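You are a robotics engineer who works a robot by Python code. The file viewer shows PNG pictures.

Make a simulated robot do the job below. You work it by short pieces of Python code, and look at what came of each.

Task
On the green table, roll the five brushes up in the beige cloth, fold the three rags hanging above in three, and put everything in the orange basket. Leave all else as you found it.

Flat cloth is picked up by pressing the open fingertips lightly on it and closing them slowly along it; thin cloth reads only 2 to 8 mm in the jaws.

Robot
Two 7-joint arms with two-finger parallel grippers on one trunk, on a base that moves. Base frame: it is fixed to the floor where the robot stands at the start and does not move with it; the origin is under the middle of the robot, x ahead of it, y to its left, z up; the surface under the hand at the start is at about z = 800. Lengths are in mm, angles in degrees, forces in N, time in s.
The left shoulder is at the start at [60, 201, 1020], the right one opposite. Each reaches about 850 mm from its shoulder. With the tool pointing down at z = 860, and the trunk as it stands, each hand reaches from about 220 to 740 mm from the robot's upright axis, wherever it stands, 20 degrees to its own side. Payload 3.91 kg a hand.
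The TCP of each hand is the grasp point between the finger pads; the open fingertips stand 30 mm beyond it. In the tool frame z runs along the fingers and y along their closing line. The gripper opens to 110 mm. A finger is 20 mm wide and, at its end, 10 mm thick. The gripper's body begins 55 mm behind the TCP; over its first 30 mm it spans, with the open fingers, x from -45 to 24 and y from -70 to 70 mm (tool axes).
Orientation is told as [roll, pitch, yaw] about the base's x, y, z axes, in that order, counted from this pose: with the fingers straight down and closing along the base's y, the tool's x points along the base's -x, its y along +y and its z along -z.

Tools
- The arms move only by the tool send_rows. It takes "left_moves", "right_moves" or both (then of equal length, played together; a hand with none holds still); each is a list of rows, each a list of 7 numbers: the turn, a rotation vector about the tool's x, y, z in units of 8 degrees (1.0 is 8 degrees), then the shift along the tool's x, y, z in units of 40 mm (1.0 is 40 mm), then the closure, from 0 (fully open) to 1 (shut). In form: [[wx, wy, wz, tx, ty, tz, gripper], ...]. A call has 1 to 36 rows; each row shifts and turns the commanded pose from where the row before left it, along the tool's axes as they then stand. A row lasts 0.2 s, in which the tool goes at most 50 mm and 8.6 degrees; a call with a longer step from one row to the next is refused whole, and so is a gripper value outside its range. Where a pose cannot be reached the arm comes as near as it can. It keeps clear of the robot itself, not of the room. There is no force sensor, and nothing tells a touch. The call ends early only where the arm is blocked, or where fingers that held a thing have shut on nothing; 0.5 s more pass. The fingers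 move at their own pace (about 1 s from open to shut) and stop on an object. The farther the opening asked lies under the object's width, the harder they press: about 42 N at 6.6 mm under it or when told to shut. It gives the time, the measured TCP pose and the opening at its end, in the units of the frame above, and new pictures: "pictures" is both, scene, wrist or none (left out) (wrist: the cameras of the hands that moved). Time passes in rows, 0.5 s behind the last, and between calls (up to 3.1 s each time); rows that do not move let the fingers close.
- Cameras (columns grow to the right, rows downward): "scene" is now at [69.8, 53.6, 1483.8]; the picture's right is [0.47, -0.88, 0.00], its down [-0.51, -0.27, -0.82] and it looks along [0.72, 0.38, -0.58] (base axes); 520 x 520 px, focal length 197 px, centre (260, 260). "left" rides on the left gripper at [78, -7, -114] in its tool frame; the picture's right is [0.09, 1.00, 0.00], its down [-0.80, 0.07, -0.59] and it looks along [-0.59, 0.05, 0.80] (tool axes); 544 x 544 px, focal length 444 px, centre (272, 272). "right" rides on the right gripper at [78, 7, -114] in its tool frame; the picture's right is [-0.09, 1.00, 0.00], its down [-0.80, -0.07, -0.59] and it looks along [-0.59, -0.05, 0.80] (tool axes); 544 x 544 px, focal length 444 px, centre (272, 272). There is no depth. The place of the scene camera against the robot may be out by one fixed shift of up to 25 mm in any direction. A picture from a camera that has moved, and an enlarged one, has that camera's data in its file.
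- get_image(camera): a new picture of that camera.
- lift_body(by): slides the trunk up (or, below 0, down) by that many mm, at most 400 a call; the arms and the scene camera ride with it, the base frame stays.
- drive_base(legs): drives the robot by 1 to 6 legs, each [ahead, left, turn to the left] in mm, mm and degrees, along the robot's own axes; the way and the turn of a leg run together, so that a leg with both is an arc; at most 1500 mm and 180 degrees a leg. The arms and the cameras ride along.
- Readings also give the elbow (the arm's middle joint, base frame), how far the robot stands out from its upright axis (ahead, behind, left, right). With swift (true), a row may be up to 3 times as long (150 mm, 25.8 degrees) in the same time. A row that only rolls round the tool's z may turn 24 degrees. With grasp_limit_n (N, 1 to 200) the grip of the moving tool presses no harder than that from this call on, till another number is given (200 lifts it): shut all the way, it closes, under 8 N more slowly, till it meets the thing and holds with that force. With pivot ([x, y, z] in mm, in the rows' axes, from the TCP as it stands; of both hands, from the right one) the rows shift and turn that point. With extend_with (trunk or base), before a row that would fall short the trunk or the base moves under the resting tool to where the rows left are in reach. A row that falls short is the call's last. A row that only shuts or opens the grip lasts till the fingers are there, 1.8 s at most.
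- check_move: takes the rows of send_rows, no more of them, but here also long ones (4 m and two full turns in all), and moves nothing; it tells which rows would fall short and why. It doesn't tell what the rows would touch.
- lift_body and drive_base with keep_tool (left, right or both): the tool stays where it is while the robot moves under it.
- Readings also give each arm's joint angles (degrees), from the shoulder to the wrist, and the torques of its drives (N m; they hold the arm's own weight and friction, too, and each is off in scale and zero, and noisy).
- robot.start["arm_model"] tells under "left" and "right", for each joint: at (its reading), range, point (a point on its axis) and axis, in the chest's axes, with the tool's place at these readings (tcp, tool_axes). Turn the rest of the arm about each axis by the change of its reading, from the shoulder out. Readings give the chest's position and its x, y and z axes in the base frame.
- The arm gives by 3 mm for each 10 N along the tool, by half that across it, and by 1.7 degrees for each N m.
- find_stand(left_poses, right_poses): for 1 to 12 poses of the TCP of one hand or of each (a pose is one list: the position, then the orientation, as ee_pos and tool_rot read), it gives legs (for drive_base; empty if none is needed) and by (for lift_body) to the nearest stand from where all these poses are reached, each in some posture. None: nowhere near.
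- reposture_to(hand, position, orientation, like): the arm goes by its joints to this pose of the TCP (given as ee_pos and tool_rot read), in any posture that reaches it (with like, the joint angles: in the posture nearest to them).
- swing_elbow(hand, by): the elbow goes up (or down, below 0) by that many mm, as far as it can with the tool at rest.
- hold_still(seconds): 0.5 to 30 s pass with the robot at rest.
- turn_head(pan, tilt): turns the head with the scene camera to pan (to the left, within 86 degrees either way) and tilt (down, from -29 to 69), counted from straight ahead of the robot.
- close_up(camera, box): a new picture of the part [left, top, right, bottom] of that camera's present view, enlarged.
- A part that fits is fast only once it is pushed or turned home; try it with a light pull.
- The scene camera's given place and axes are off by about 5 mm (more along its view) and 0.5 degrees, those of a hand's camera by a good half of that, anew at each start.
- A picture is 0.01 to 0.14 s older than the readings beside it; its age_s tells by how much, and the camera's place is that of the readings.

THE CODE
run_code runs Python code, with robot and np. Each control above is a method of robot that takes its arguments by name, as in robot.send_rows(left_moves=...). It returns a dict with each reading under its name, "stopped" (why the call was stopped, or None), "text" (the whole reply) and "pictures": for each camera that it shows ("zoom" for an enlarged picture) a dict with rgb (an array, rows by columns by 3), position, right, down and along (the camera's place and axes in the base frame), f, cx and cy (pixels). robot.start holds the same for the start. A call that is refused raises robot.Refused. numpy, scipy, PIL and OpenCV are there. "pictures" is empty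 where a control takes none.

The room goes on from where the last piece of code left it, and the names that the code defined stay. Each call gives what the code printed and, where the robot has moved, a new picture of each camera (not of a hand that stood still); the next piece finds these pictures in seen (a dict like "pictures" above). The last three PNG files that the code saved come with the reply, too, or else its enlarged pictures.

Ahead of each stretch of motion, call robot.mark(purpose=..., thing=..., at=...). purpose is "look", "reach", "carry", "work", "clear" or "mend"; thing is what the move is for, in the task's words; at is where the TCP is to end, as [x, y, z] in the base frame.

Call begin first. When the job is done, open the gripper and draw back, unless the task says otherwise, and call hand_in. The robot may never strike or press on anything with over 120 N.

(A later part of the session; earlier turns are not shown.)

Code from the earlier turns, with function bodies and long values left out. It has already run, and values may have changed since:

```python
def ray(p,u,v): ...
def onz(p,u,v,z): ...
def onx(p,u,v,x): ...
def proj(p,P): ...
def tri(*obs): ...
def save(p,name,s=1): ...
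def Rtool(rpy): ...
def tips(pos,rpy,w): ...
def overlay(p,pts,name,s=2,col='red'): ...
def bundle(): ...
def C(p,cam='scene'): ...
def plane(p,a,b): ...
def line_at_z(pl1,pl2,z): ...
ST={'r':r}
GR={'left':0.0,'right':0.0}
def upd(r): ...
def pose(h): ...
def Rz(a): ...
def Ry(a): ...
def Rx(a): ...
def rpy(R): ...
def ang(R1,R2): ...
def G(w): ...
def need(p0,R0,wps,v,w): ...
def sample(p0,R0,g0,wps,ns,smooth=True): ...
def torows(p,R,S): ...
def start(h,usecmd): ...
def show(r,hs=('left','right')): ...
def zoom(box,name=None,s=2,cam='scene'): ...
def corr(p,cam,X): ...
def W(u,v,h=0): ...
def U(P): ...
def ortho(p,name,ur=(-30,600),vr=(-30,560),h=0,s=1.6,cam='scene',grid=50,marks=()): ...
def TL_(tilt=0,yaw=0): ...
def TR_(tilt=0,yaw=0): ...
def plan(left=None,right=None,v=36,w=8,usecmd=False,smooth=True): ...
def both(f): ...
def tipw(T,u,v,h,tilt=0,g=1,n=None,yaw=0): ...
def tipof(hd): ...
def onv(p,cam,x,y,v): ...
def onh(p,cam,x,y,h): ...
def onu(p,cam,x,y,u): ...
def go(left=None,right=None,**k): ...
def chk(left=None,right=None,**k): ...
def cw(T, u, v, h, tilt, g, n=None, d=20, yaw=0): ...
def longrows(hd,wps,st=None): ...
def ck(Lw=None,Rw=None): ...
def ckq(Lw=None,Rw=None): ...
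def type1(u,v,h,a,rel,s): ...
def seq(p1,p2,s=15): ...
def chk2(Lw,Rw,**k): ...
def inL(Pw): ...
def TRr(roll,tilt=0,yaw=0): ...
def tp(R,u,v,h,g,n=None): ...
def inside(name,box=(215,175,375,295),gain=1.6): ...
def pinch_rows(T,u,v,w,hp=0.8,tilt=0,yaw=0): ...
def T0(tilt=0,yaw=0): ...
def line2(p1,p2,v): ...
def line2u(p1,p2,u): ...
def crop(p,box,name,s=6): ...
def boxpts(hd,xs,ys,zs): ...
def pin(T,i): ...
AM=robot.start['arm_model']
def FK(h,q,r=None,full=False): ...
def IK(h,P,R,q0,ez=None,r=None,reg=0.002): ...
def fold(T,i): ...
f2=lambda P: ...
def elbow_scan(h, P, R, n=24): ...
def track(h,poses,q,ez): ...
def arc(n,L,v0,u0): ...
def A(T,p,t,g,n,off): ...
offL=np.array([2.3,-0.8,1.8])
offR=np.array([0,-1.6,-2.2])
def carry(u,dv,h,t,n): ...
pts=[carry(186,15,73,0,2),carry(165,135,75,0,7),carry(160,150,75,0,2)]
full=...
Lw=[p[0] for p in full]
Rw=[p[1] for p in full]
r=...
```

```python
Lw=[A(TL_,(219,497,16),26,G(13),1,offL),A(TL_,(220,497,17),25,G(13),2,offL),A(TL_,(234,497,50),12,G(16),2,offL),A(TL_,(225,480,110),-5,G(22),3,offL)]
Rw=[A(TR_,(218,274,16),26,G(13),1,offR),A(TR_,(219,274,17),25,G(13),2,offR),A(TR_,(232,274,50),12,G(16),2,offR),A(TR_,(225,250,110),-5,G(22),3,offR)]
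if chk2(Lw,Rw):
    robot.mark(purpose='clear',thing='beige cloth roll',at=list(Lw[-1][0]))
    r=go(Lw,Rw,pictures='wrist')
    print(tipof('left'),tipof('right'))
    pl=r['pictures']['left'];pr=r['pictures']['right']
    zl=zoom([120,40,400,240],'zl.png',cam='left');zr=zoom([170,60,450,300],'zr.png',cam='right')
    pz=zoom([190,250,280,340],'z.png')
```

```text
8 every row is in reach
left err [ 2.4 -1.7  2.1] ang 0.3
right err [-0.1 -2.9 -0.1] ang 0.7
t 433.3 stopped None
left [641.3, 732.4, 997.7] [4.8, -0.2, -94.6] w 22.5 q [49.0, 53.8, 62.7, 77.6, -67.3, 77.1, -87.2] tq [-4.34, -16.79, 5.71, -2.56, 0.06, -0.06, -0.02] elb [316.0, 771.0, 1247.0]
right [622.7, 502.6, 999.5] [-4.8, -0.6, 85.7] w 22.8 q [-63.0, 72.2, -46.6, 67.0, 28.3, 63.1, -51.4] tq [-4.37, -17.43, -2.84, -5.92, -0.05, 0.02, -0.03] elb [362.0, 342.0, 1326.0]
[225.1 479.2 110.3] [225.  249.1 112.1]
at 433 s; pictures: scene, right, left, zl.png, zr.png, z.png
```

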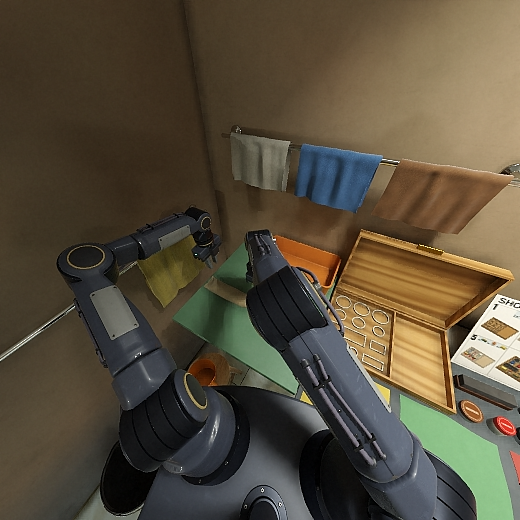

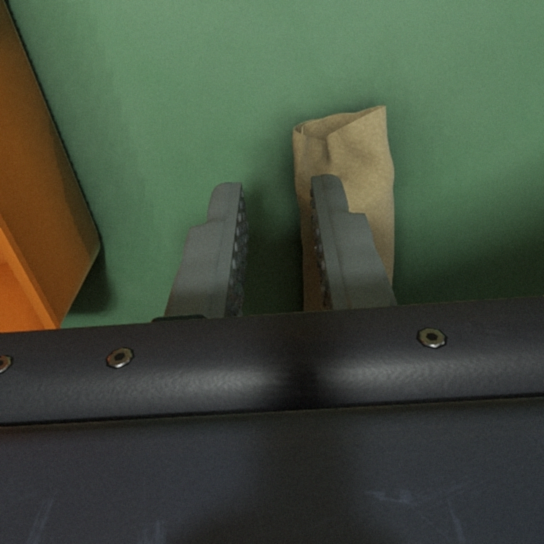

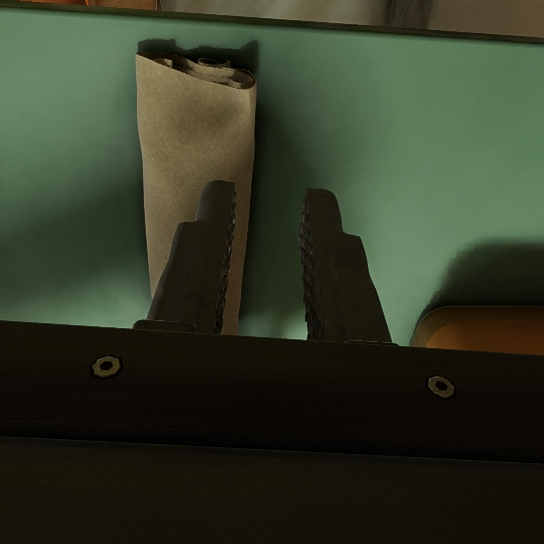

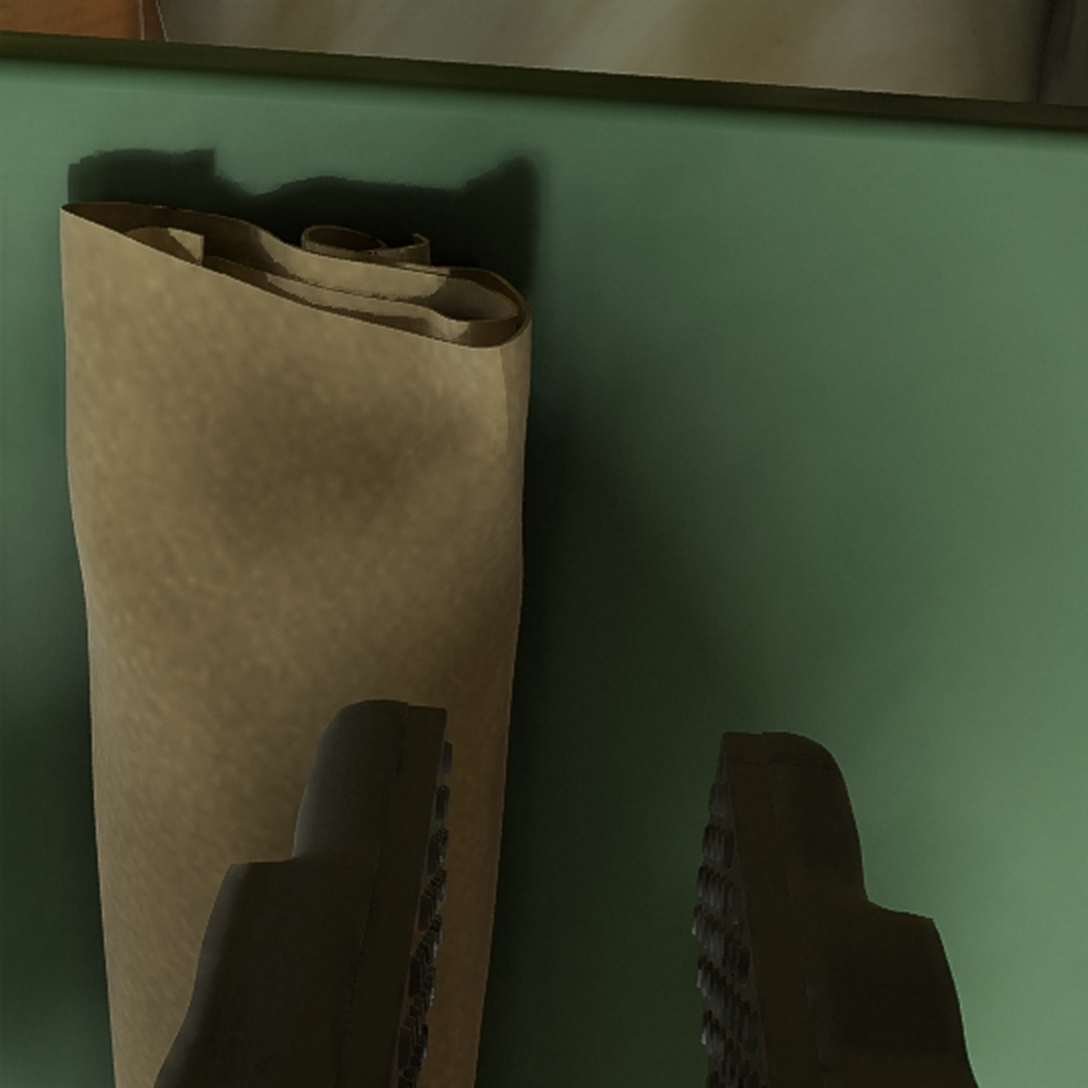

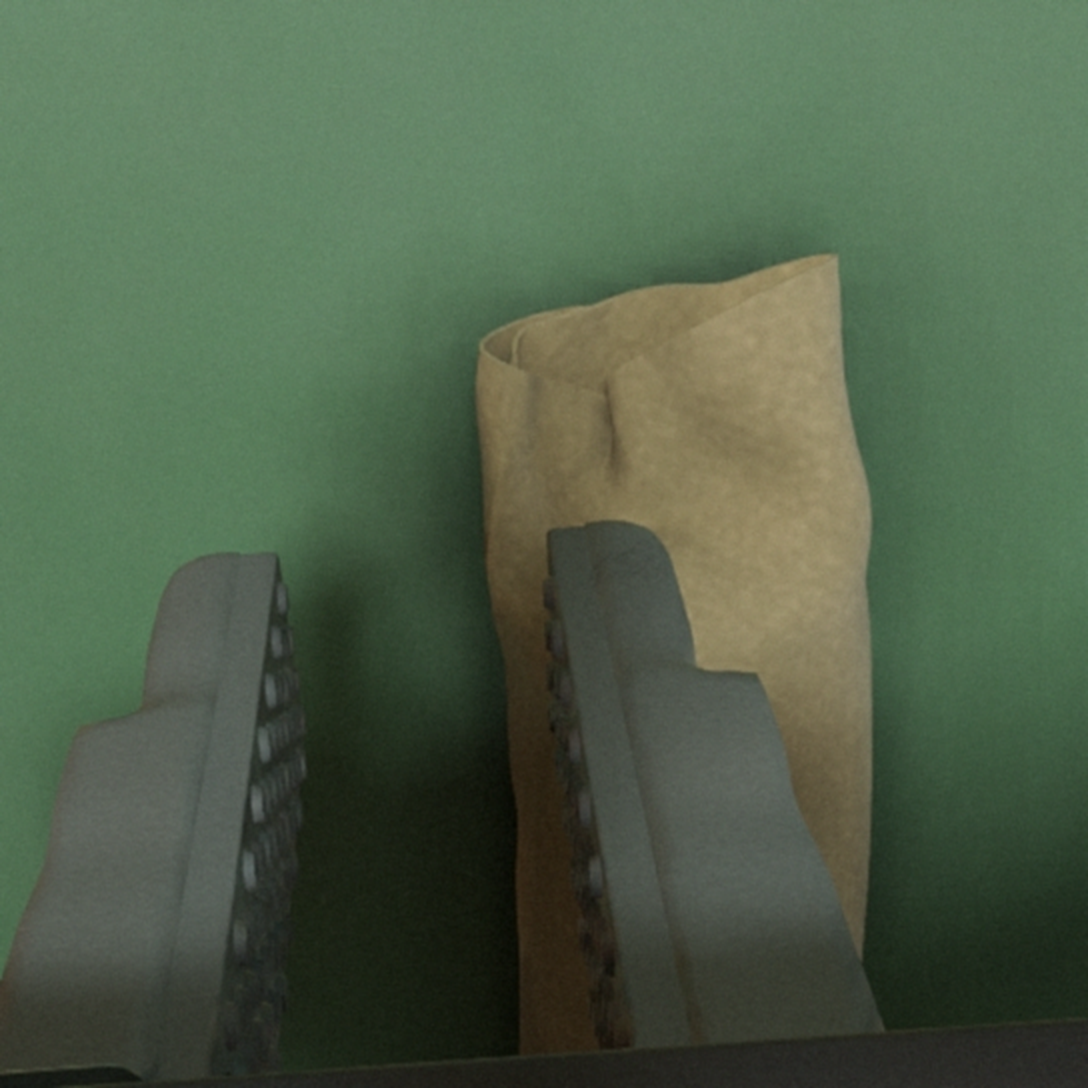

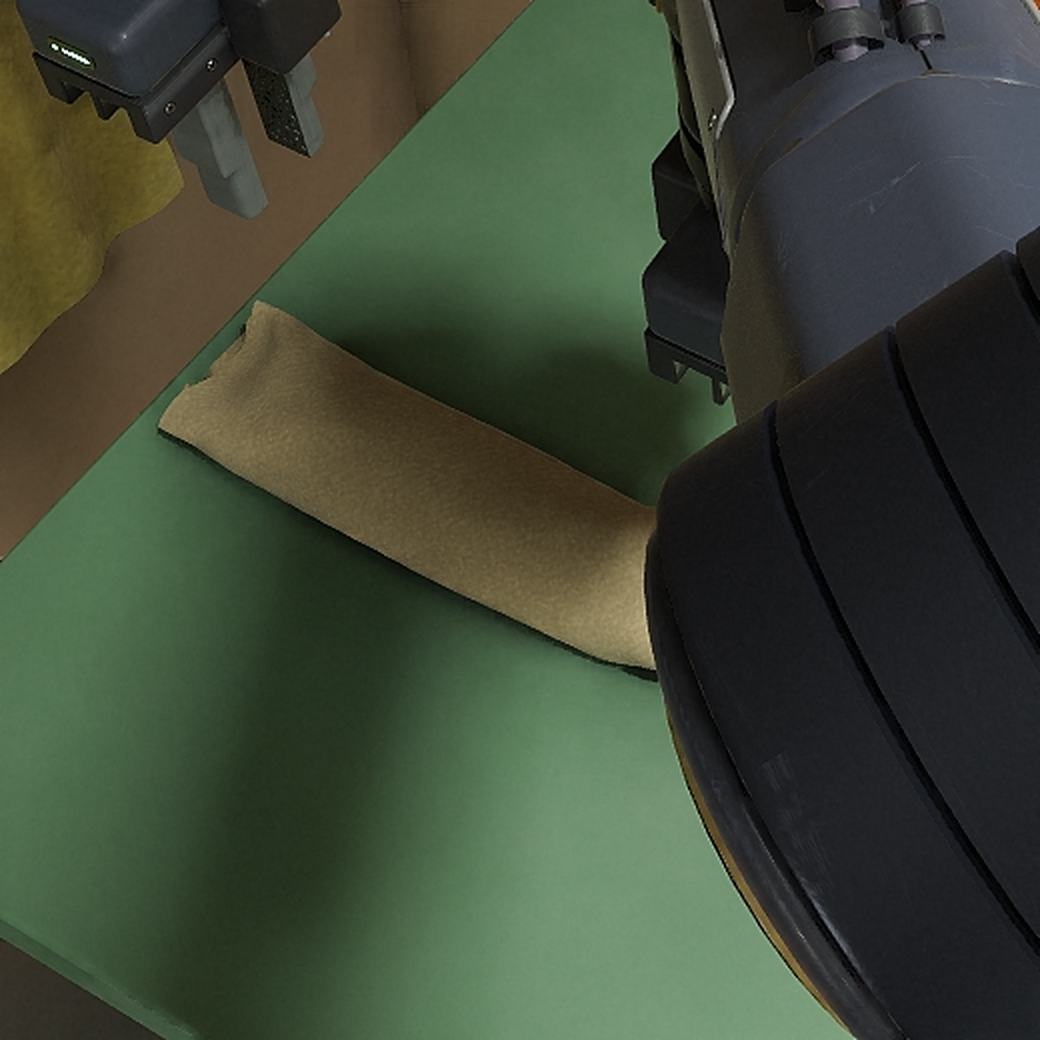

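```python
for p,h in [((137,53),10),((256,85),12),((143,150),12),((253,150),12),((150,290),12),((240,310),12)]:
    print('L',p,np.round(onh(pl,'left',p[0],p[1],h),1))
for p,h in [((386,105),6),((293,128),10),((394,200),12),((300,230),12)]:
    print('R',p,np.round(onh(pr,'right',p[0],p[1],h),1))
zg=zoom([212,110,312,210],'zg.png'); zb=zoom([285,125,395,235],'zb.png'); zbr=zoom([365,130,520,285],'zbr.png')
```

```text
L (137, 53) [167.7 506.9  10. ]
L (256, 85) [225.1 496.8  12. ]
L (143, 150) [166.9 459.6  12. ]
L (253, 150) [225.7 463.   12. ]
L (150, 290) [163.4 362.5  12. ]
L (240, 310) [224.  345.7  12. ]
R (386, 105) [174.1 249.7   6. ]
R (293, 128) [224.2 257.7  10. ]
R (394, 200) [166.7 303.9  12. ]
R (300, 230) [223.7 322.6  12. ]
at 433 s; pictures: zg.png, zb.png, zbr.png
```

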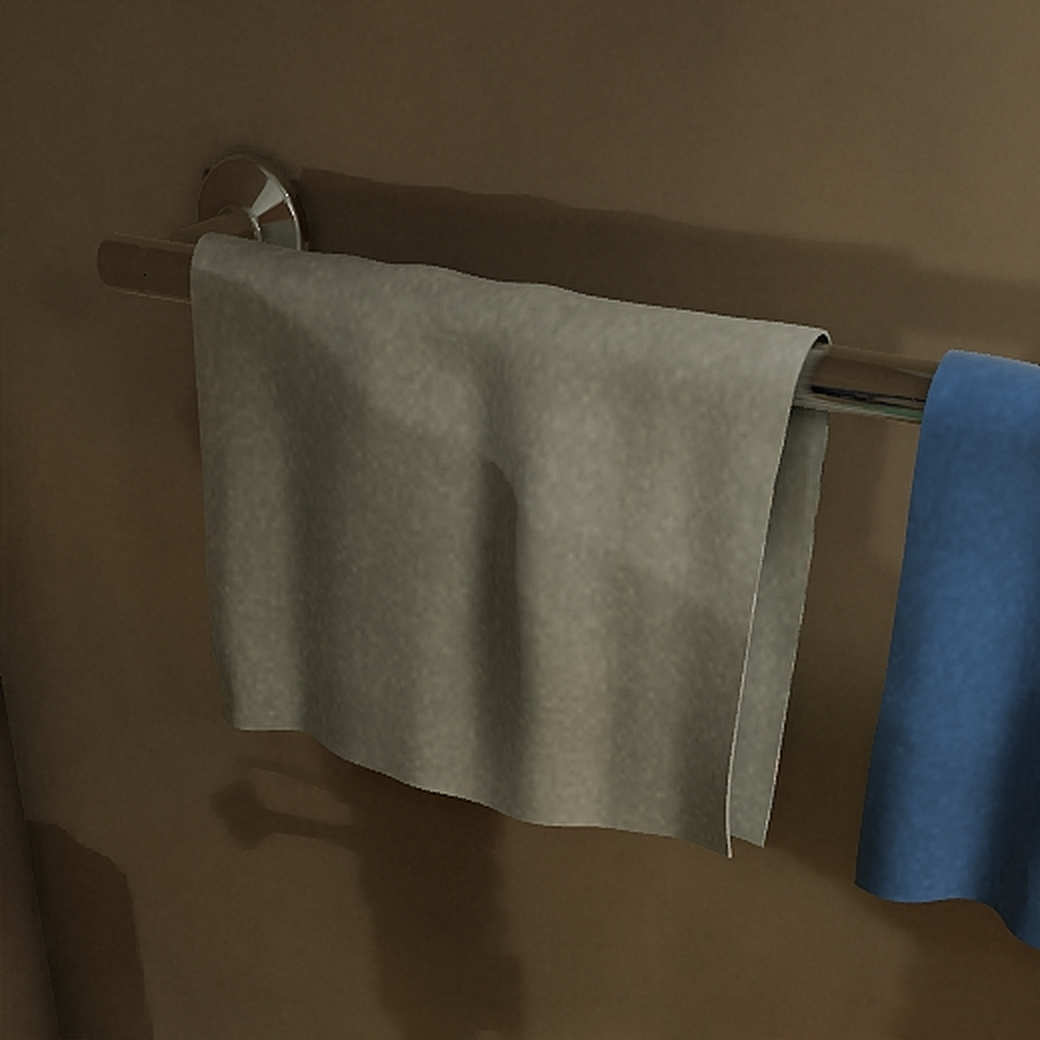

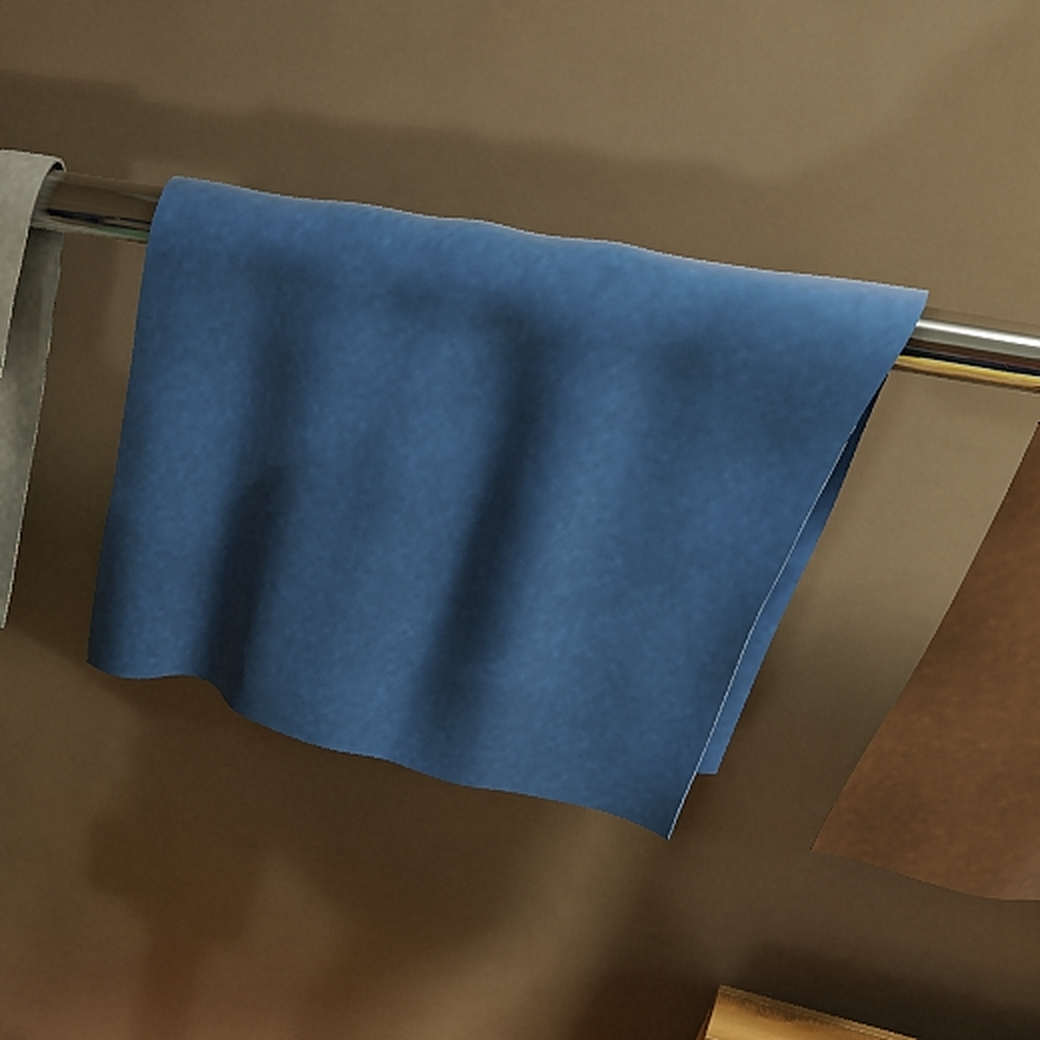

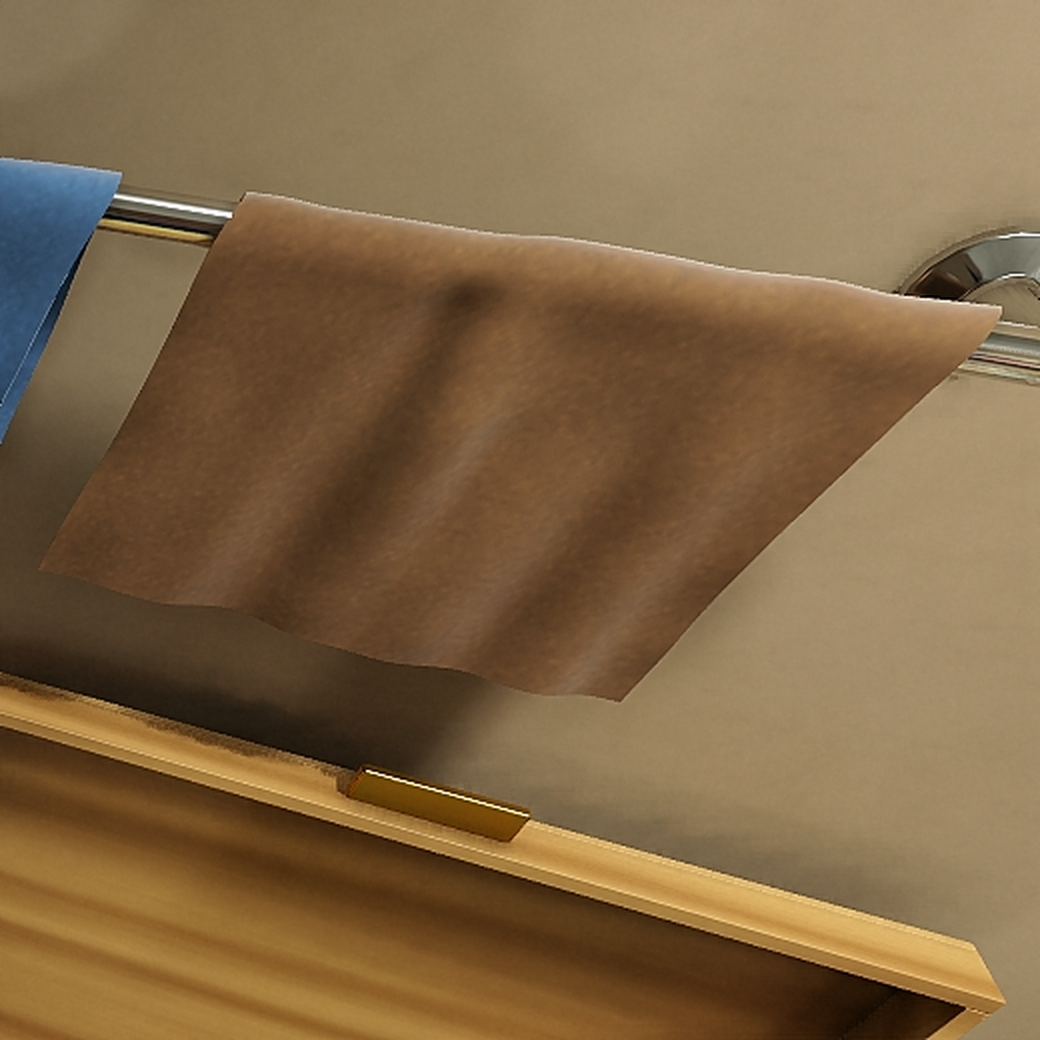

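```python
for h in ('left','right'): print(h,AM[h]['range'])
def pre(al):
    Lw=[tipw(TL_,330,380,200,-60,G(40),None),tipw(TL_,455,247,315,-90-al,G(40),None),tipw(TL_,492,247,368,-90-al,G(40),None)]
    Rw=[tipw(TR_,330,150,200,-60,G(40),None),tipw(TR_,455,52,315,-90-al,G(40),None),tipw(TR_,488,52,365,-90-al,G(40),None)]
    return Lw,Rw
for al in (30,45,55):
    Lw,Rw=pre(al); print(al); chk2(Lw,Rw)
for p,u in [((88,662),502),((670,838),493),((716,773),532),((172,178),514),((928,291),514)]:
    print(p,np.round(onu(zb,'scene',p[0]/2,p[1]/2,u),1))
```

```text
left [[-129.0, 129.0], [-84.0, 118.0], [-147.0, 147.0], [2.0, 152.0], [-164.0, 164.0], [-115.0, 115.0], [-172.0, 172.0]]
right [[-129.0, 129.0], [-84.0, 118.0], [-147.0, 147.0], [2.0, 152.0], [-164.0, 164.0], [-115.0, 115.0], [-172.0, 172.0]]
30
17 left hand would fall short: row 12, 13, 14, 15 (row 12: joint 2, 5 at its end (1 is at the shoulder); short by 24.0 mm and 7.0 degrees; the last pose is in reach with the trunk moved by -150.0 mm; with extend_with the robot looks for a place from which the rows are in reach)
45
19 left hand would fall short: row 12, 13, 14, 15, 16, 17 (row 12: joint 2, 5 at its end (1 is at the shoulder); short by 15.0 mm and 5.0 degrees; the last pose is in reach with the trunk moved by -200.0 mm; with extend_with the robot looks for a place from which the rows are in reach)
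55
20 left hand would fall short: row 12, 13, 14, 15, 16, 17, 18 (row 12: joint 2, 5 at its end (1 is at the shoulder); short by 14.0 mm and 5.0 degrees; the last pose is in reach with the trunk moved by -250.0 mm; with extend_with the robot looks for a place from which the rows are in reach)
(88, 662) [502.  262.8 354. ]
(670, 838) [493.   34.8 349.8]
(716, 773) [532.   28.9 358. ]
(172, 178) [514.  260.8 524.1]
(928, 291) [514.   25.1 526.2]
at 433 s; pictures: scene
```

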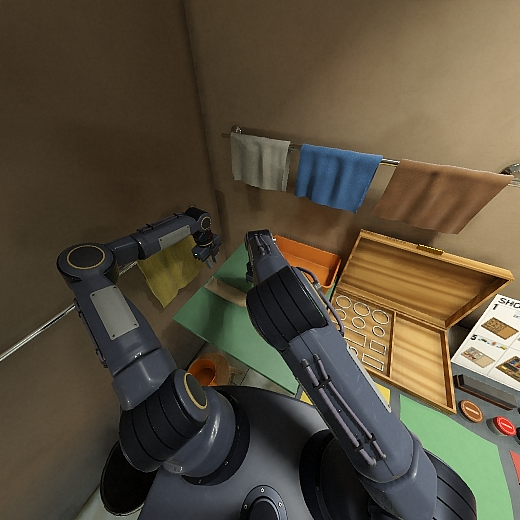

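```python
rng=np.random.default_rng(0)
def sols(h,P,R,n=60,r=None):
    lo,hi=np.array(AM[h]['range']).T; out=[]
    for k in range(n):
        q0=rng.uniform(lo,hi)
        q,e,a,pts=IK(h,P,R,q0,r=r)
        if e<2 and a<1:
            out.append((np.round(q).astype(int).tolist(),np.round(U(pts[3])).astype(int).tolist(),int(np.min(np.minimum(q-lo,hi-q)))))
    out.sort(key=lambda x:(x[0][5]>0,x[0][2]))
    return out
import time;t0=time.time()
for h,T,v in (('left',TL_,247),('right',TR_,52)):
    p,R,_,_=tipw(T,492,v,368,-135)
    print(h)
    for s in sols(h,p,R,40): print(s)
print(time.time()-t0)
print(ST['r'].keys())
```

```text
left
([-35, 118, -118, 67, 75, -54, -39], [84, 51, 182], 0)
([-39, 99, -85, 67, 50, -72, -49], [98, 54, 293], 18)
([-34, 83, -58, 67, 27, -83, -64], [103, 111, 373], 31)
([-25, 74, -37, 67, 8, -87, -77], [101, 176, 407], 27)
([-20, 71, -27, 67, 0, -88, -83], [99, 208, 412], 27)
([-19, 70, -23, 67, -3, -88, -85], [98, 219, 413], 27)
([-12, 69, -11, 67, -12, -87, -92], [94, 255, 411], 27)
([-1, 69, 11, 67, -27, -83, -102], [85, 314, 389], 31)
([10, 73, 32, 67, -43, -76, -112], [75, 362, 348], 38)
([12, 73, 35, 67, -45, -75, -114], [74, 368, 340], 39)
([15, 76, 41, 67, -50, -72, -116], [70, 379, 322], 42)
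([19, 80, 52, 67, -58, -67, -121], [64, 393, 288], 37)
([26, 97, 82, 67, -82, -48, -129], [50, 392, 183], 21)
([26, 103, 92, 67, -91, -41, -129], [47, 377, 149], 14)
([22, 118, 118, 67, -122, -26, -121], [45, 316, 85], 0)
([-39, 106, -96, 67, -122, 66, 135], [95, 45, 257], 12)
([-35, 86, -64, 67, -148, 82, 119], [103, 96, 360], 15)
([-29, 78, -46, 67, -164, 86, 109], [103, 148, 396], 0)
([-29, 78, -46, 67, -164, 86, 109], [103, 148, 396], 0)
([-29, 78, -46, 67, -164, 86, 109], [103, 148, 396], 0)
([-29, 78, -46, 67, -164, 86, 109], [103, 148, 396], 0)
([-29, 78, -46, 67, -164, 86, 109], [103, 148, 396], 0)
([-29, 78, -46, 67, -164, 86, 109], [103, 148, 396], 0)
([13, 75, 39, 67, 132, 73, 65], [72, 375, 330], 31)
([26, 102, 89, 67, 91, 43, 51], [48, 382, 158], 16)
([26, 106, 96, 67, 85, 39, 51], [46, 369, 136], 12)
([26, 108, 99, 67, 81, 36, 51], [46, 363, 127], 10)
right
([-48, 118, -106, 80, 92, -46, -74], [20, 112, 200], 0)
([-50, 109, -93, 80, 81, -56, -75], [25, 117, 254], 9)
([-21, 66, -16, 80, 17, -99, -112], [160, -64, 440], 15)
([-18, 65, -11, 80, 13, -100, -115], [168, -78, 438], 14)
([-14, 65, -4, 80, 7, -101, -119], [179, -98, 433], 14)
([-48, 118, -106, 80, -88, 46, 106], [20, 112, 200], 0)
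([-48, 92, -72, 80, -117, 73, 98], [54, 95, 348], 26)
([-48, 92, -71, 80, -118, 74, 98], [54, 95, 349], 26)
([-31, 70, -32, 80, -150, 95, 77], [132, -15, 437], 13)
([-26, 68, -24, 80, -157, 98, 73], [147, -41, 440], 6)
([-23, 67, -19, 80, -160, 99, 70], [154, -53, 440], 3)
([4, 68, 24, 80, 164, 100, 43], [215, -174, 386], 0)
([4, 68, 24, 80, 164, 100, 43], [215, -174, 386], 0)
([4, 68, 24, 80, 164, 100, 43], [215, -174, 386], 0)
([13, 74, 41, 80, 149, 95, 32], [228, -212, 337], 14)
([14, 74, 43, 80, 148, 94, 31], [229, -216, 330], 16)
([18, 78, 50, 80, 141, 91, 26], [232, -227, 304], 22)
([27, 113, 99, 80, 100, 57, 6], [188, -209, 101], 5)
([27, 115, 102, 80, 98, 55, 5], [181, -201, 90], 2)
([27, 115, 102, 80, 98, 55, 5], [183, -203, 92], 3)
([26, 118, 106, 80, 94, 51, 5], [174, -191, 79], 0)
13.375765323638916
dict_keys(['stopped', 'text', 'time', 'left_ee_pos', 'left_tool_rot', 'left_width', 'left_joint angles', 'left_joint torques', 'left_elbow', 'right_ee_pos', 'right_tool_rot', 'right_width', 'right_joint angles', 'right_joint torques', 'right_elbow', "left joints allow a turn about the tool's z of", "right joints allow a turn about the tool's z of", 'trunk travel left (down, up)', 'robot x, y, heading', 'stands out', 'chest position', 'chest axes', 'head pan, tilt', 'pictures'])
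at 433 s; pictures: none, as the robot has not moved
```

```python
def chkraw(h,wps,N=None):
    N=N or [w[3] or 3 for w in wps]
    S=sample(*start(h,True),GR[h],wps,N,True); rows=torows(*start(h,True),S)
    return robot.check_move(**{h+'_moves':rows})['text']
for yaw in (0,-10,-20,-30,-40,-50):
    Lw=[tipw(TL_,330,330,200,-55,G(40),4,yaw),tipw(TL_,420,260,280,-95,G(40),4,yaw*0.7),tipw(TL_,455,247,315,-130,G(40),4),tipw(TL_,492,247,368,-130,G(40),2)]
    print(yaw,chkraw('left',Lw)[:200])
Rw=[tipw(TR_,330,130,200,-55,G(40),4),tipw(TR_,420,60,280,-95,G(40),4),tipw(TR_,455,52,315,-130,G(40),4),tipw(TR_,488,52,365,-130,G(40),2)]
print(chkraw('right',Rw)[:300])
```

```text
0 left hand would fall short: row 5, 6, 7, 8, 9, 10, 11, 12, 13, 14 (row 5: the arm would meet the other arm; short by 24.0 mm and 7.0 degrees; the last pose is in reach with the trunk moved by -200.0 m
-10 left hand would fall short: row 6, 7, 8, 9, 10, 11, 12, 13, 14 (row 6: the arm would meet the other arm; short by 21.0 mm and 6.0 degrees; the last pose is in reach with the trunk moved by -200.0 mm; 
-20 left hand would fall short: row 7, 8, 9, 10, 11, 12, 13, 14 (row 7: the arm would meet the other arm; short by 6.0 mm and 2.0 degrees; the last pose is in reach with the trunk moved by -200.0 mm; with
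-30 left hand would fall short: row 9, 10, 11, 12, 13, 14 (row 9: the arm would meet the other arm; short by 13.0 mm and 8.0 degrees; the last pose is in reach with the trunk moved by -200.0 mm; with exte
-40 left hand would fall short: row 10, 11, 12, 13, 14 (row 10: the arm would meet the other arm; short by 14.0 mm and 13.0 degrees; the last pose is in reach with the trunk moved by -200.0 mm; with exten
-50 left hand would fall short: row 10, 11, 12, 13, 14 (row 10: the arm would meet the other arm; short by 7.0 mm and 7.0 degrees; the last pose is in reach with the trunk moved by -200.0 mm; with extend_
every row is in reach
at 433 s; pictures: scene
```

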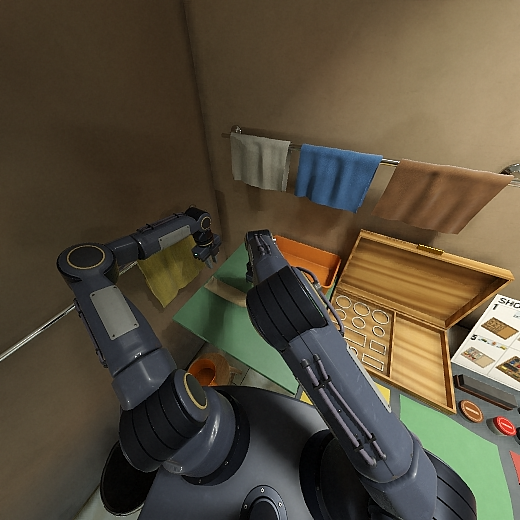

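```python
def chkb(Lw,Rw,N=None):
    N=N or [w[3] or 3 for w in Lw]; rows={}
    for h,wps in (('left',Lw),('right',Rw)):
        S=sample(*start(h,True),GR[h],wps,N,True); rows[h+'_moves']=torows(*start(h,True),S)
    return robot.check_move(**rows)['text']
for yaw in (0,-10,-20,-30,-40,-50,15,30):
    Lw=[tipw(TL_,330,330,200,-55,G(40),4,yaw),tipw(TL_,420,260,280,-95,G(40),4,yaw*0.7),tipw(TL_,455,247,315,-130,G(40),4),tipw(TL_,492,247,368,-130,G(40),2)]
    print(yaw,chkb(Lw,Rw)[:170])
```

```text
0 left hand would fall short: row 8, 9, 10, 11, 12, 13, 14 (row 8: joint 5 at its end (1 is at the shoulder); short by 23.0 mm and 10.0 degrees; the last pose is in reach w
-10 left hand would fall short: row 8, 9, 10, 11, 12, 13, 14 (row 8: the arm would meet the other arm; short by 18.0 mm and 8.0 degrees; the last pose is in reach with the tr
-20 left hand would fall short: row 8, 10, 11, 12, 13, 14 (row 8: the arm would meet the other arm; short by 18.0 mm and 8.0 degrees; the last pose is in reach with the trunk
-30 left hand would fall short: row 8, 11, 12, 13, 14 (row 8: the arm would meet the other arm; short by 18.0 mm and 8.0 degrees; the last pose is in reach with the trunk mov
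-40 left hand would fall short: row 8 (row 8: the arm would meet the other arm; short by 18.0 mm and 8.0 degrees; the last pose is in reach with the trunk moved by -200.0 mm;
-50 left hand would fall short: row 8 (row 8: the arm would meet the other arm; short by 18.0 mm and 8.0 degrees; the last pose is in reach with the trunk moved by -200.0 mm;
15 left hand would fall short: row 7, 8, 9, 10, 11, 12, 13, 14 (row 7: joint 5 at its end (1 is at the shoulder); short by 7.0 mm and 3.0 degrees; the last pose is in reach 
30 left hand would fall short: row 8 (row 8: the arm would meet the other arm; short by 16.0 mm and 8.0 degrees; the last pose is in reach with the trunk moved by -200.0 mm;
at 433 s; pictures: scene
```

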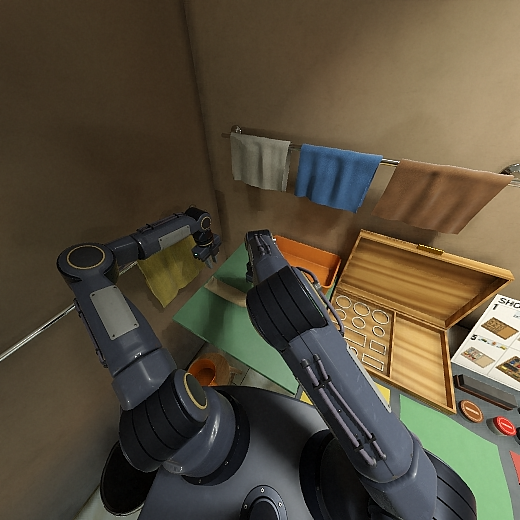

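```python
def fwd(yl,yr,vl=247,vr=52,al=40,gl=0,gr=0):
    Lw=[tipw(TL_,340,340,210,-50,G(40),3,yl),tipw(TL_,430,275,285,-95,G(40),3,yl),tipw(TL_,460,vl,318,-90-al,G(40),3,gl),tipw(TL_,492,vl,368,-90-al,G(40),1,gl)]
    Rw=[tipw(TR_,340,120,210,-50,G(40),3,yr),tipw(TR_,430,60,285,-95,G(40),3,yr),tipw(TR_,460,vr,318,-90-al,G(40),3,gr),tipw(TR_,488,vr,365,-90-al,G(40),1,gr)]
    return Lw,Rw
import itertools
for yl in (0,-15,-30,-45):
    for yr in (0,15,30,45):
        t=chkb(*fwd(yl,yr)); print(yl,yr,t[:130].replace('would fall short','').replace('(1 is at the shoulder)',''))
```

```text
0 0 every row is in reach
0 15 every row is in reach
0 30 every row is in reach
0 45 every row is in reach
-15 0 every row is in reach
-15 15 every row is in reach
-15 30 every row is in reach
-15 45 every row is in reach
-30 0 every row is in reach
-30 15 every row is in reach
-30 30 every row is in reach
-30 45 every row is in reach
-45 0 left hand : row 9, 10 (row 9: joint 2, 7 at its end ; short by 17.0 mm and 21.0 degrees; the
-45 15 left hand : row 9, 10 (row 9: joint 2, 7 at its end ; short by 17.0 mm and 21.0 degrees; the
-45 30 left hand : row 9, 10 (row 9: joint 2, 7 at its end ; short by 17.0 mm and 21.0 degrees; the
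-45 45 left hand : row 9, 10 (row 9: joint 2, 7 at its end ; short by 17.0 mm and 21.0 degrees; the
at 433 s; pictures: scene
```

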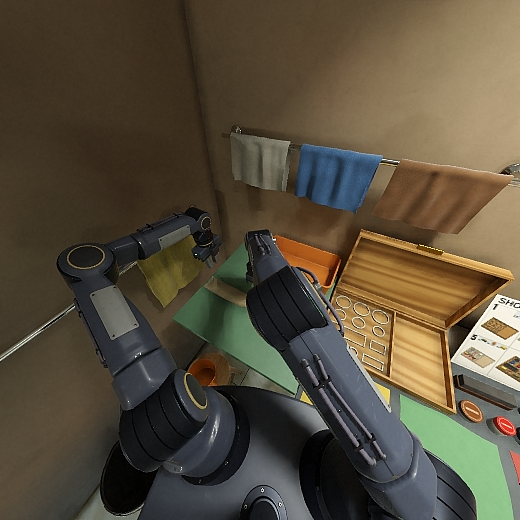

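```python
def short(t): return t[:120].replace('would fall short','').replace('(1 is at the shoulder)','')
def ckr(Lw,Rw):
    S,rows=plan(Lw,Rw,usecmd=True); n=len(rows['left_moves']); return n,short(robot.check_move(**{a:b[:36] for a,b in rows.items()})['text'])
def ret(yl,yr,vl=247,vr=52):
    Lw=[tipw(TL_,400,vl,420,-95,1,4,yl),tipw(TL_,275,vl-15,470,-55,1,5,yl),tipw(TL_,295,vl-25,350,-40,1,2,0),tipw(TL_,60,vl-25,107,0,1,5,0)]
    Rw=[tipw(TR_,400,vr,420,-95,1,4,yr),tipw(TR_,275,vr-15,470,-55,1,5,yr),tipw(TR_,295,vr-25,350,-40,1,2,0),tipw(TR_,60,vr-25,107,0,1,5,0)]
    return Lw,Rw
for yl in (0,-10,-20,-30):
    for yr in (0,20,35):
        a=fwd(yl,yr); b=ret(yl,yr)
        print(yl,yr,ckr(*a),'|',short(chkb(a[0]+b[0],a[1]+b[1],[6,6,5,2,4,5,2,5])))
```

```text
0 0 (19, 'every row is in reach') | right hand : row 26, 27, 28, 29, 30, 31, 32, 33 (row 26: joint 7 at its end ; shor
0 20 (19, 'every row is in reach') | every row is in reach
0 35 (21, 'every row is in reach') | every row is in reach
-10 0 (19, 'left hand : row 14, 15, 16, 17 (row 14: the arm would meet the other arm; short by 7.0 mm and 5.0 degree') | left hand : row 14, 15, 16, 17, 18, 19, 20, 21 (row 14: the arm would meet the other arm; short by 7.0 m
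-10 20 (19, 'every row is in reach') | every row is in reach
-10 35 (21, 'every row is in reach') | every row is in reach
-20 0 (19, 'left hand : row 14, 16, 17 (row 14: the arm would meet the other arm; short by 8.0 mm and 6.0 degrees; t') | left hand : row 14, 15, 16, 17, 18, 19, 20 (row 14: the arm would meet the other arm; short by 8.0 mm an
-20 20 (19, 'every row is in reach') | every row is in reach
-20 35 (21, 'every row is in reach') | every row is in reach
-30 0 (21, 'every row is in reach') | right hand : row 26, 27, 28, 29, 30, 31, 32, 33 (row 26: joint 7 at its end ; shor
-30 20 (21, 'every row is in reach') | every row is in reach
-30 35 (21, 'every row is in reach') | every row is in reach
at 433 s; pictures: scene
```

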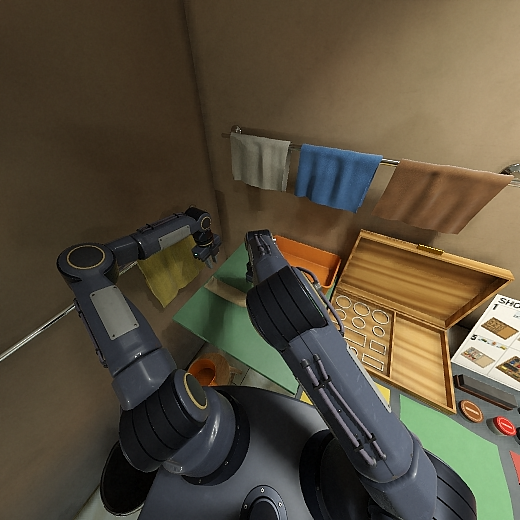

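```python
Lw,Rw=fwd(-15,25); Lw=Lw[:3]; Rw=Rw[:3]
if chk2(Lw,Rw):
    robot.mark(purpose='reach',thing='blue rag',at=list(Lw[-1][0]))
    r=go(Lw,Rw,pictures='wrist')
    print(tipof('left'),tipof('right'))
    pl=r['pictures']['left'];pr=r['pictures']['right']; save(pl,'l.png',2); save(pr,'r.png',2)
    pz=zoom([275,135,395,255],'z.png')
```

```text
19 every row is in reach
left err [ 3.2 -1.9  0.4] ang 0.2
right err [-0.4 -4.7 -2.1] ang 0.6
t 438.0 stopped None
left [839.6, 481.8, 1156.6] [129.8, -0.1, -94.6] w 40.7 q [11.6, 70.3, 26.2, 78.7, -38.7, -82.0, -114.0] tq [-6.66, -17.62, 4.95, -3.03, -0.32, -0.94, -0.04] elb [476.0, 636.0, 1216.0]
right [820.4, 284.6, 1154.1] [-129.7, -0.5, 85.3] w 40.7 q [-35.5, 73.1, -34.4, 88.9, 37.4, -98.0, -96.4] tq [-5.98, -17.66, -2.27, -4.14, -0.2, -0.9, 0.0] elb [494.0, 274.0, 1288.0]
[463.4 245.4 318.3] [460.1  47.1 315.8]
at 438 s; pictures: scene, right, left, l.png, r.png, z.png
```

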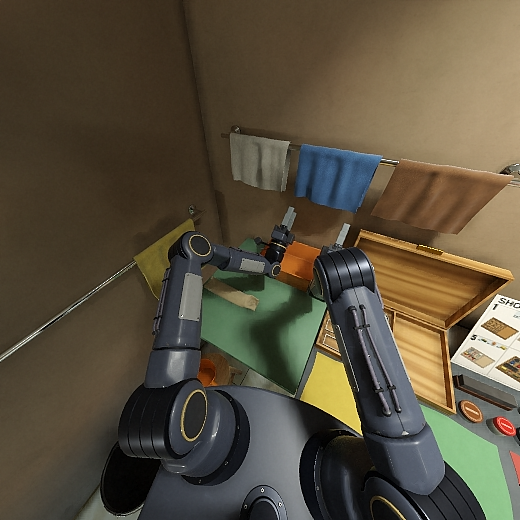

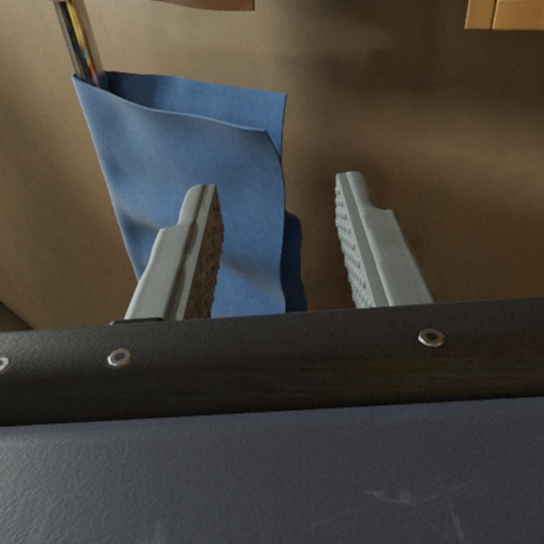

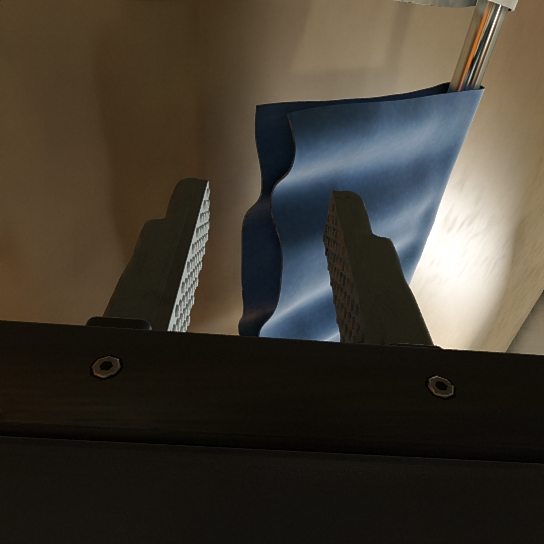

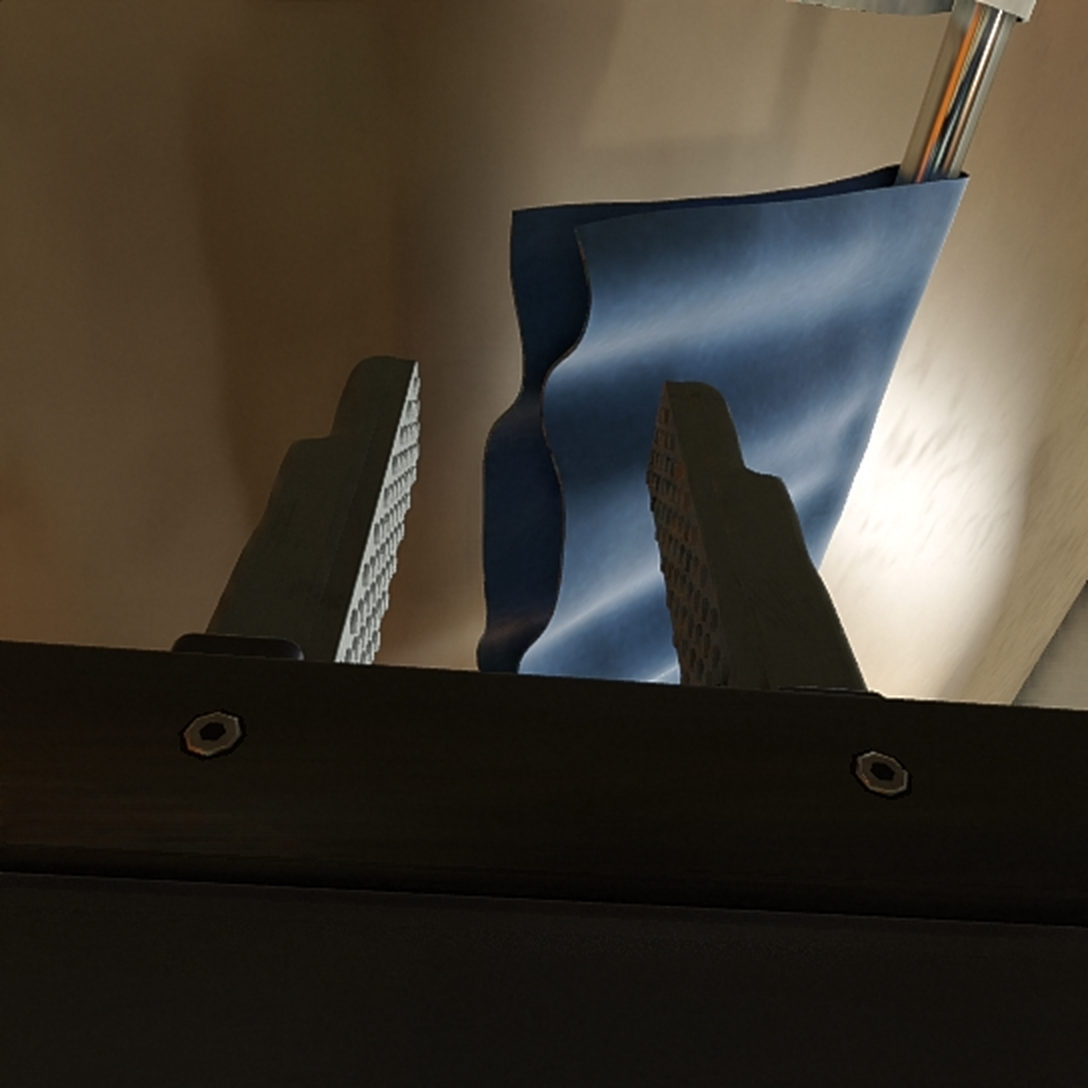

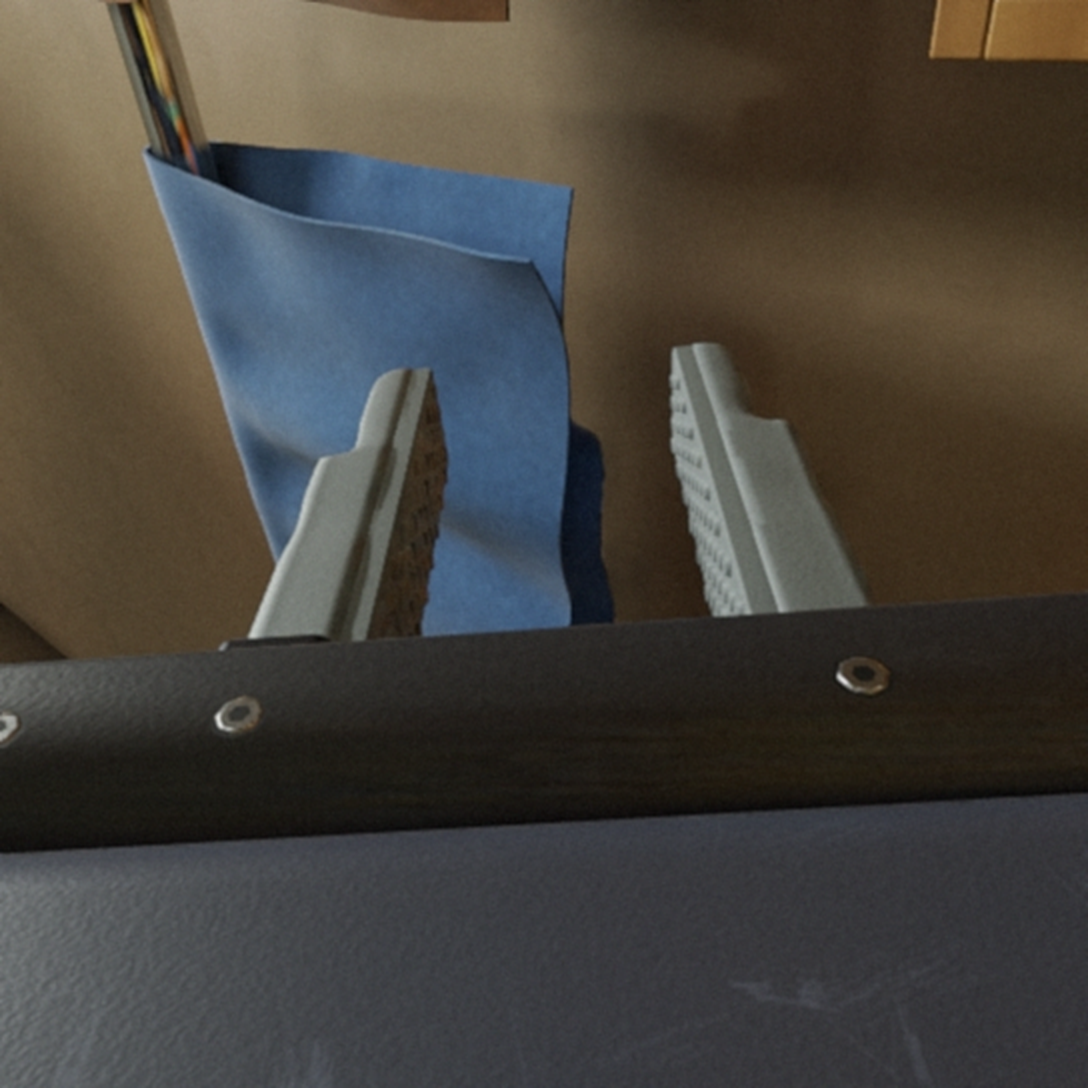

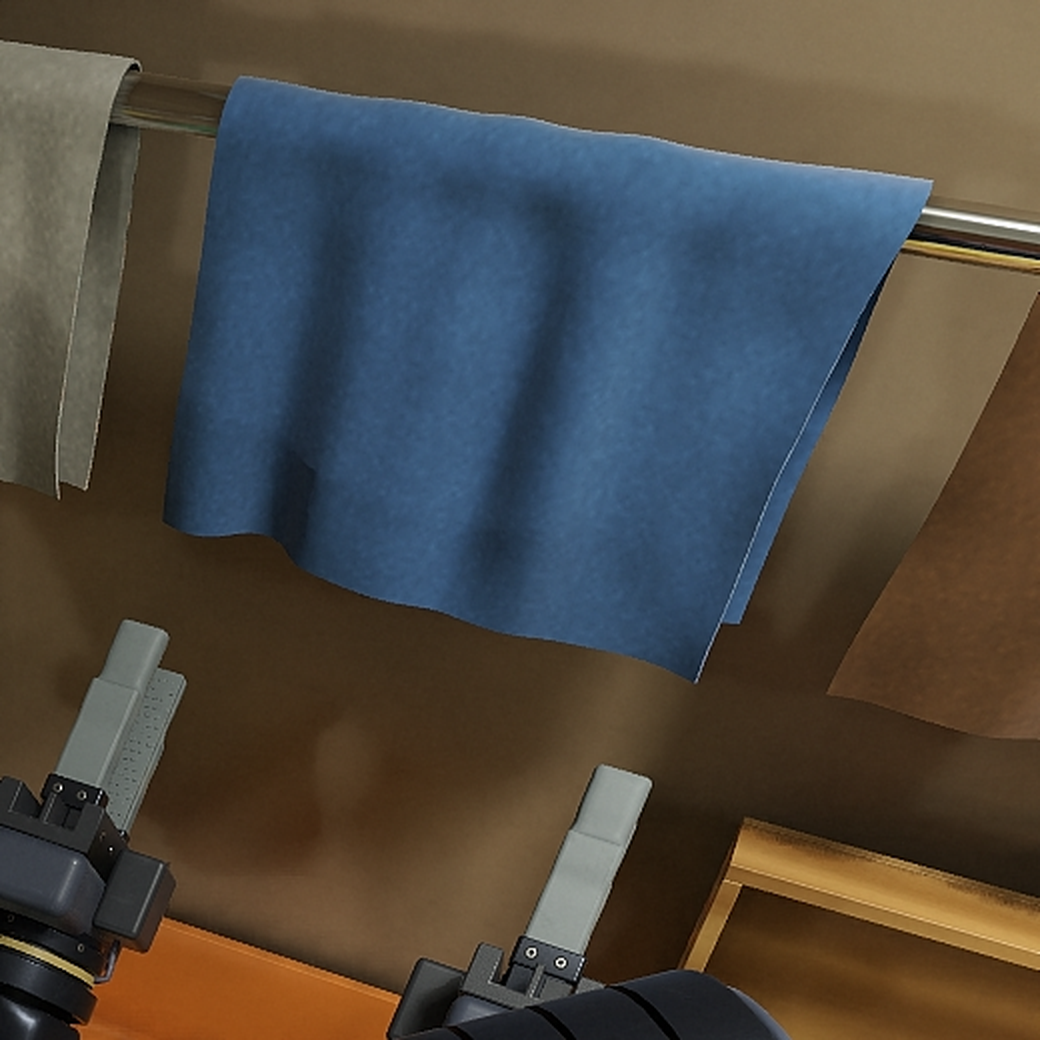

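```python
def T2(pa,ca,xa,pb,cb,xb,sa=2,sb=2):
    X,e=tri((C(pa,ca),xa[0]/sa,xa[1]/sa),(C(pb,cb),xb[0]/sb,xb[1]/sb)); return np.round(U(X),1),e
print('L front',T2(pl,'left',(576,228),pz,'scene',(164,520)))
print('R front',T2(pr,'right',(532,260),pz,'scene',(696,682)))
print('R back',T2(pr,'right',(573,187),pz,'scene',(740,623)))
for hh in (354,):
  for p in [(576,228),(588,270),(590,310),(580,340),(548,375),(542,410),(512,211),(511,265),(520,330),(524,385)]:
    print('L',p,np.round(onh(pl,'left',p[0]/2,p[1]/2,hh),1))
  for p in [(532,260),(550,290),(563,335),(570,390),(567,460),(573,187),(567,250),(563,320)]:
    print('R',p,np.round(onh(pr,'right',p[0]/2,p[1]/2,hh),1))
```

```text
L front (array([501.4, 262.9, 355.1]), [0.4, 0.4])
R front (array([495.5,  35.4, 348.4]), [0.0, 0.0])
R back (array([526.2,  28.9, 360.7]), [0.2, 0.2])
L (576, 228) [500.  263.8 354. ]
L (588, 270) [494.9 256.6 354. ]
L (590, 310) [492.8 248.5 354. ]
L (580, 340) [494.7 240.9 354. ]
L (548, 375) [503.9 228.3 354. ]
L (542, 410) [504.7 218.6 354. ]
L (512, 211) [521.5 261.2 354. ]
L (511, 265) [520.5 249.2 354. ]
L (520, 330) [515.4 235.1 354. ]
L (524, 385) [512.2 222.  354. ]
R (532, 260) [501.7  38.1 354. ]
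R (550, 290) [506.8  46.8 354. ]
R (563, 335) [510.1  59.2 354. ]
R (570, 390) [510.9  74.4 354. ]
R (567, 460) [507.2  93.2 354. ]
R (573, 187) [518.1  26.5 354. ]
R (567, 250) [514.2  39.6 354. ]
R (563, 320) [510.5  55.5 354. ]
at 438 s; pictures: none, as the robot has not moved
```

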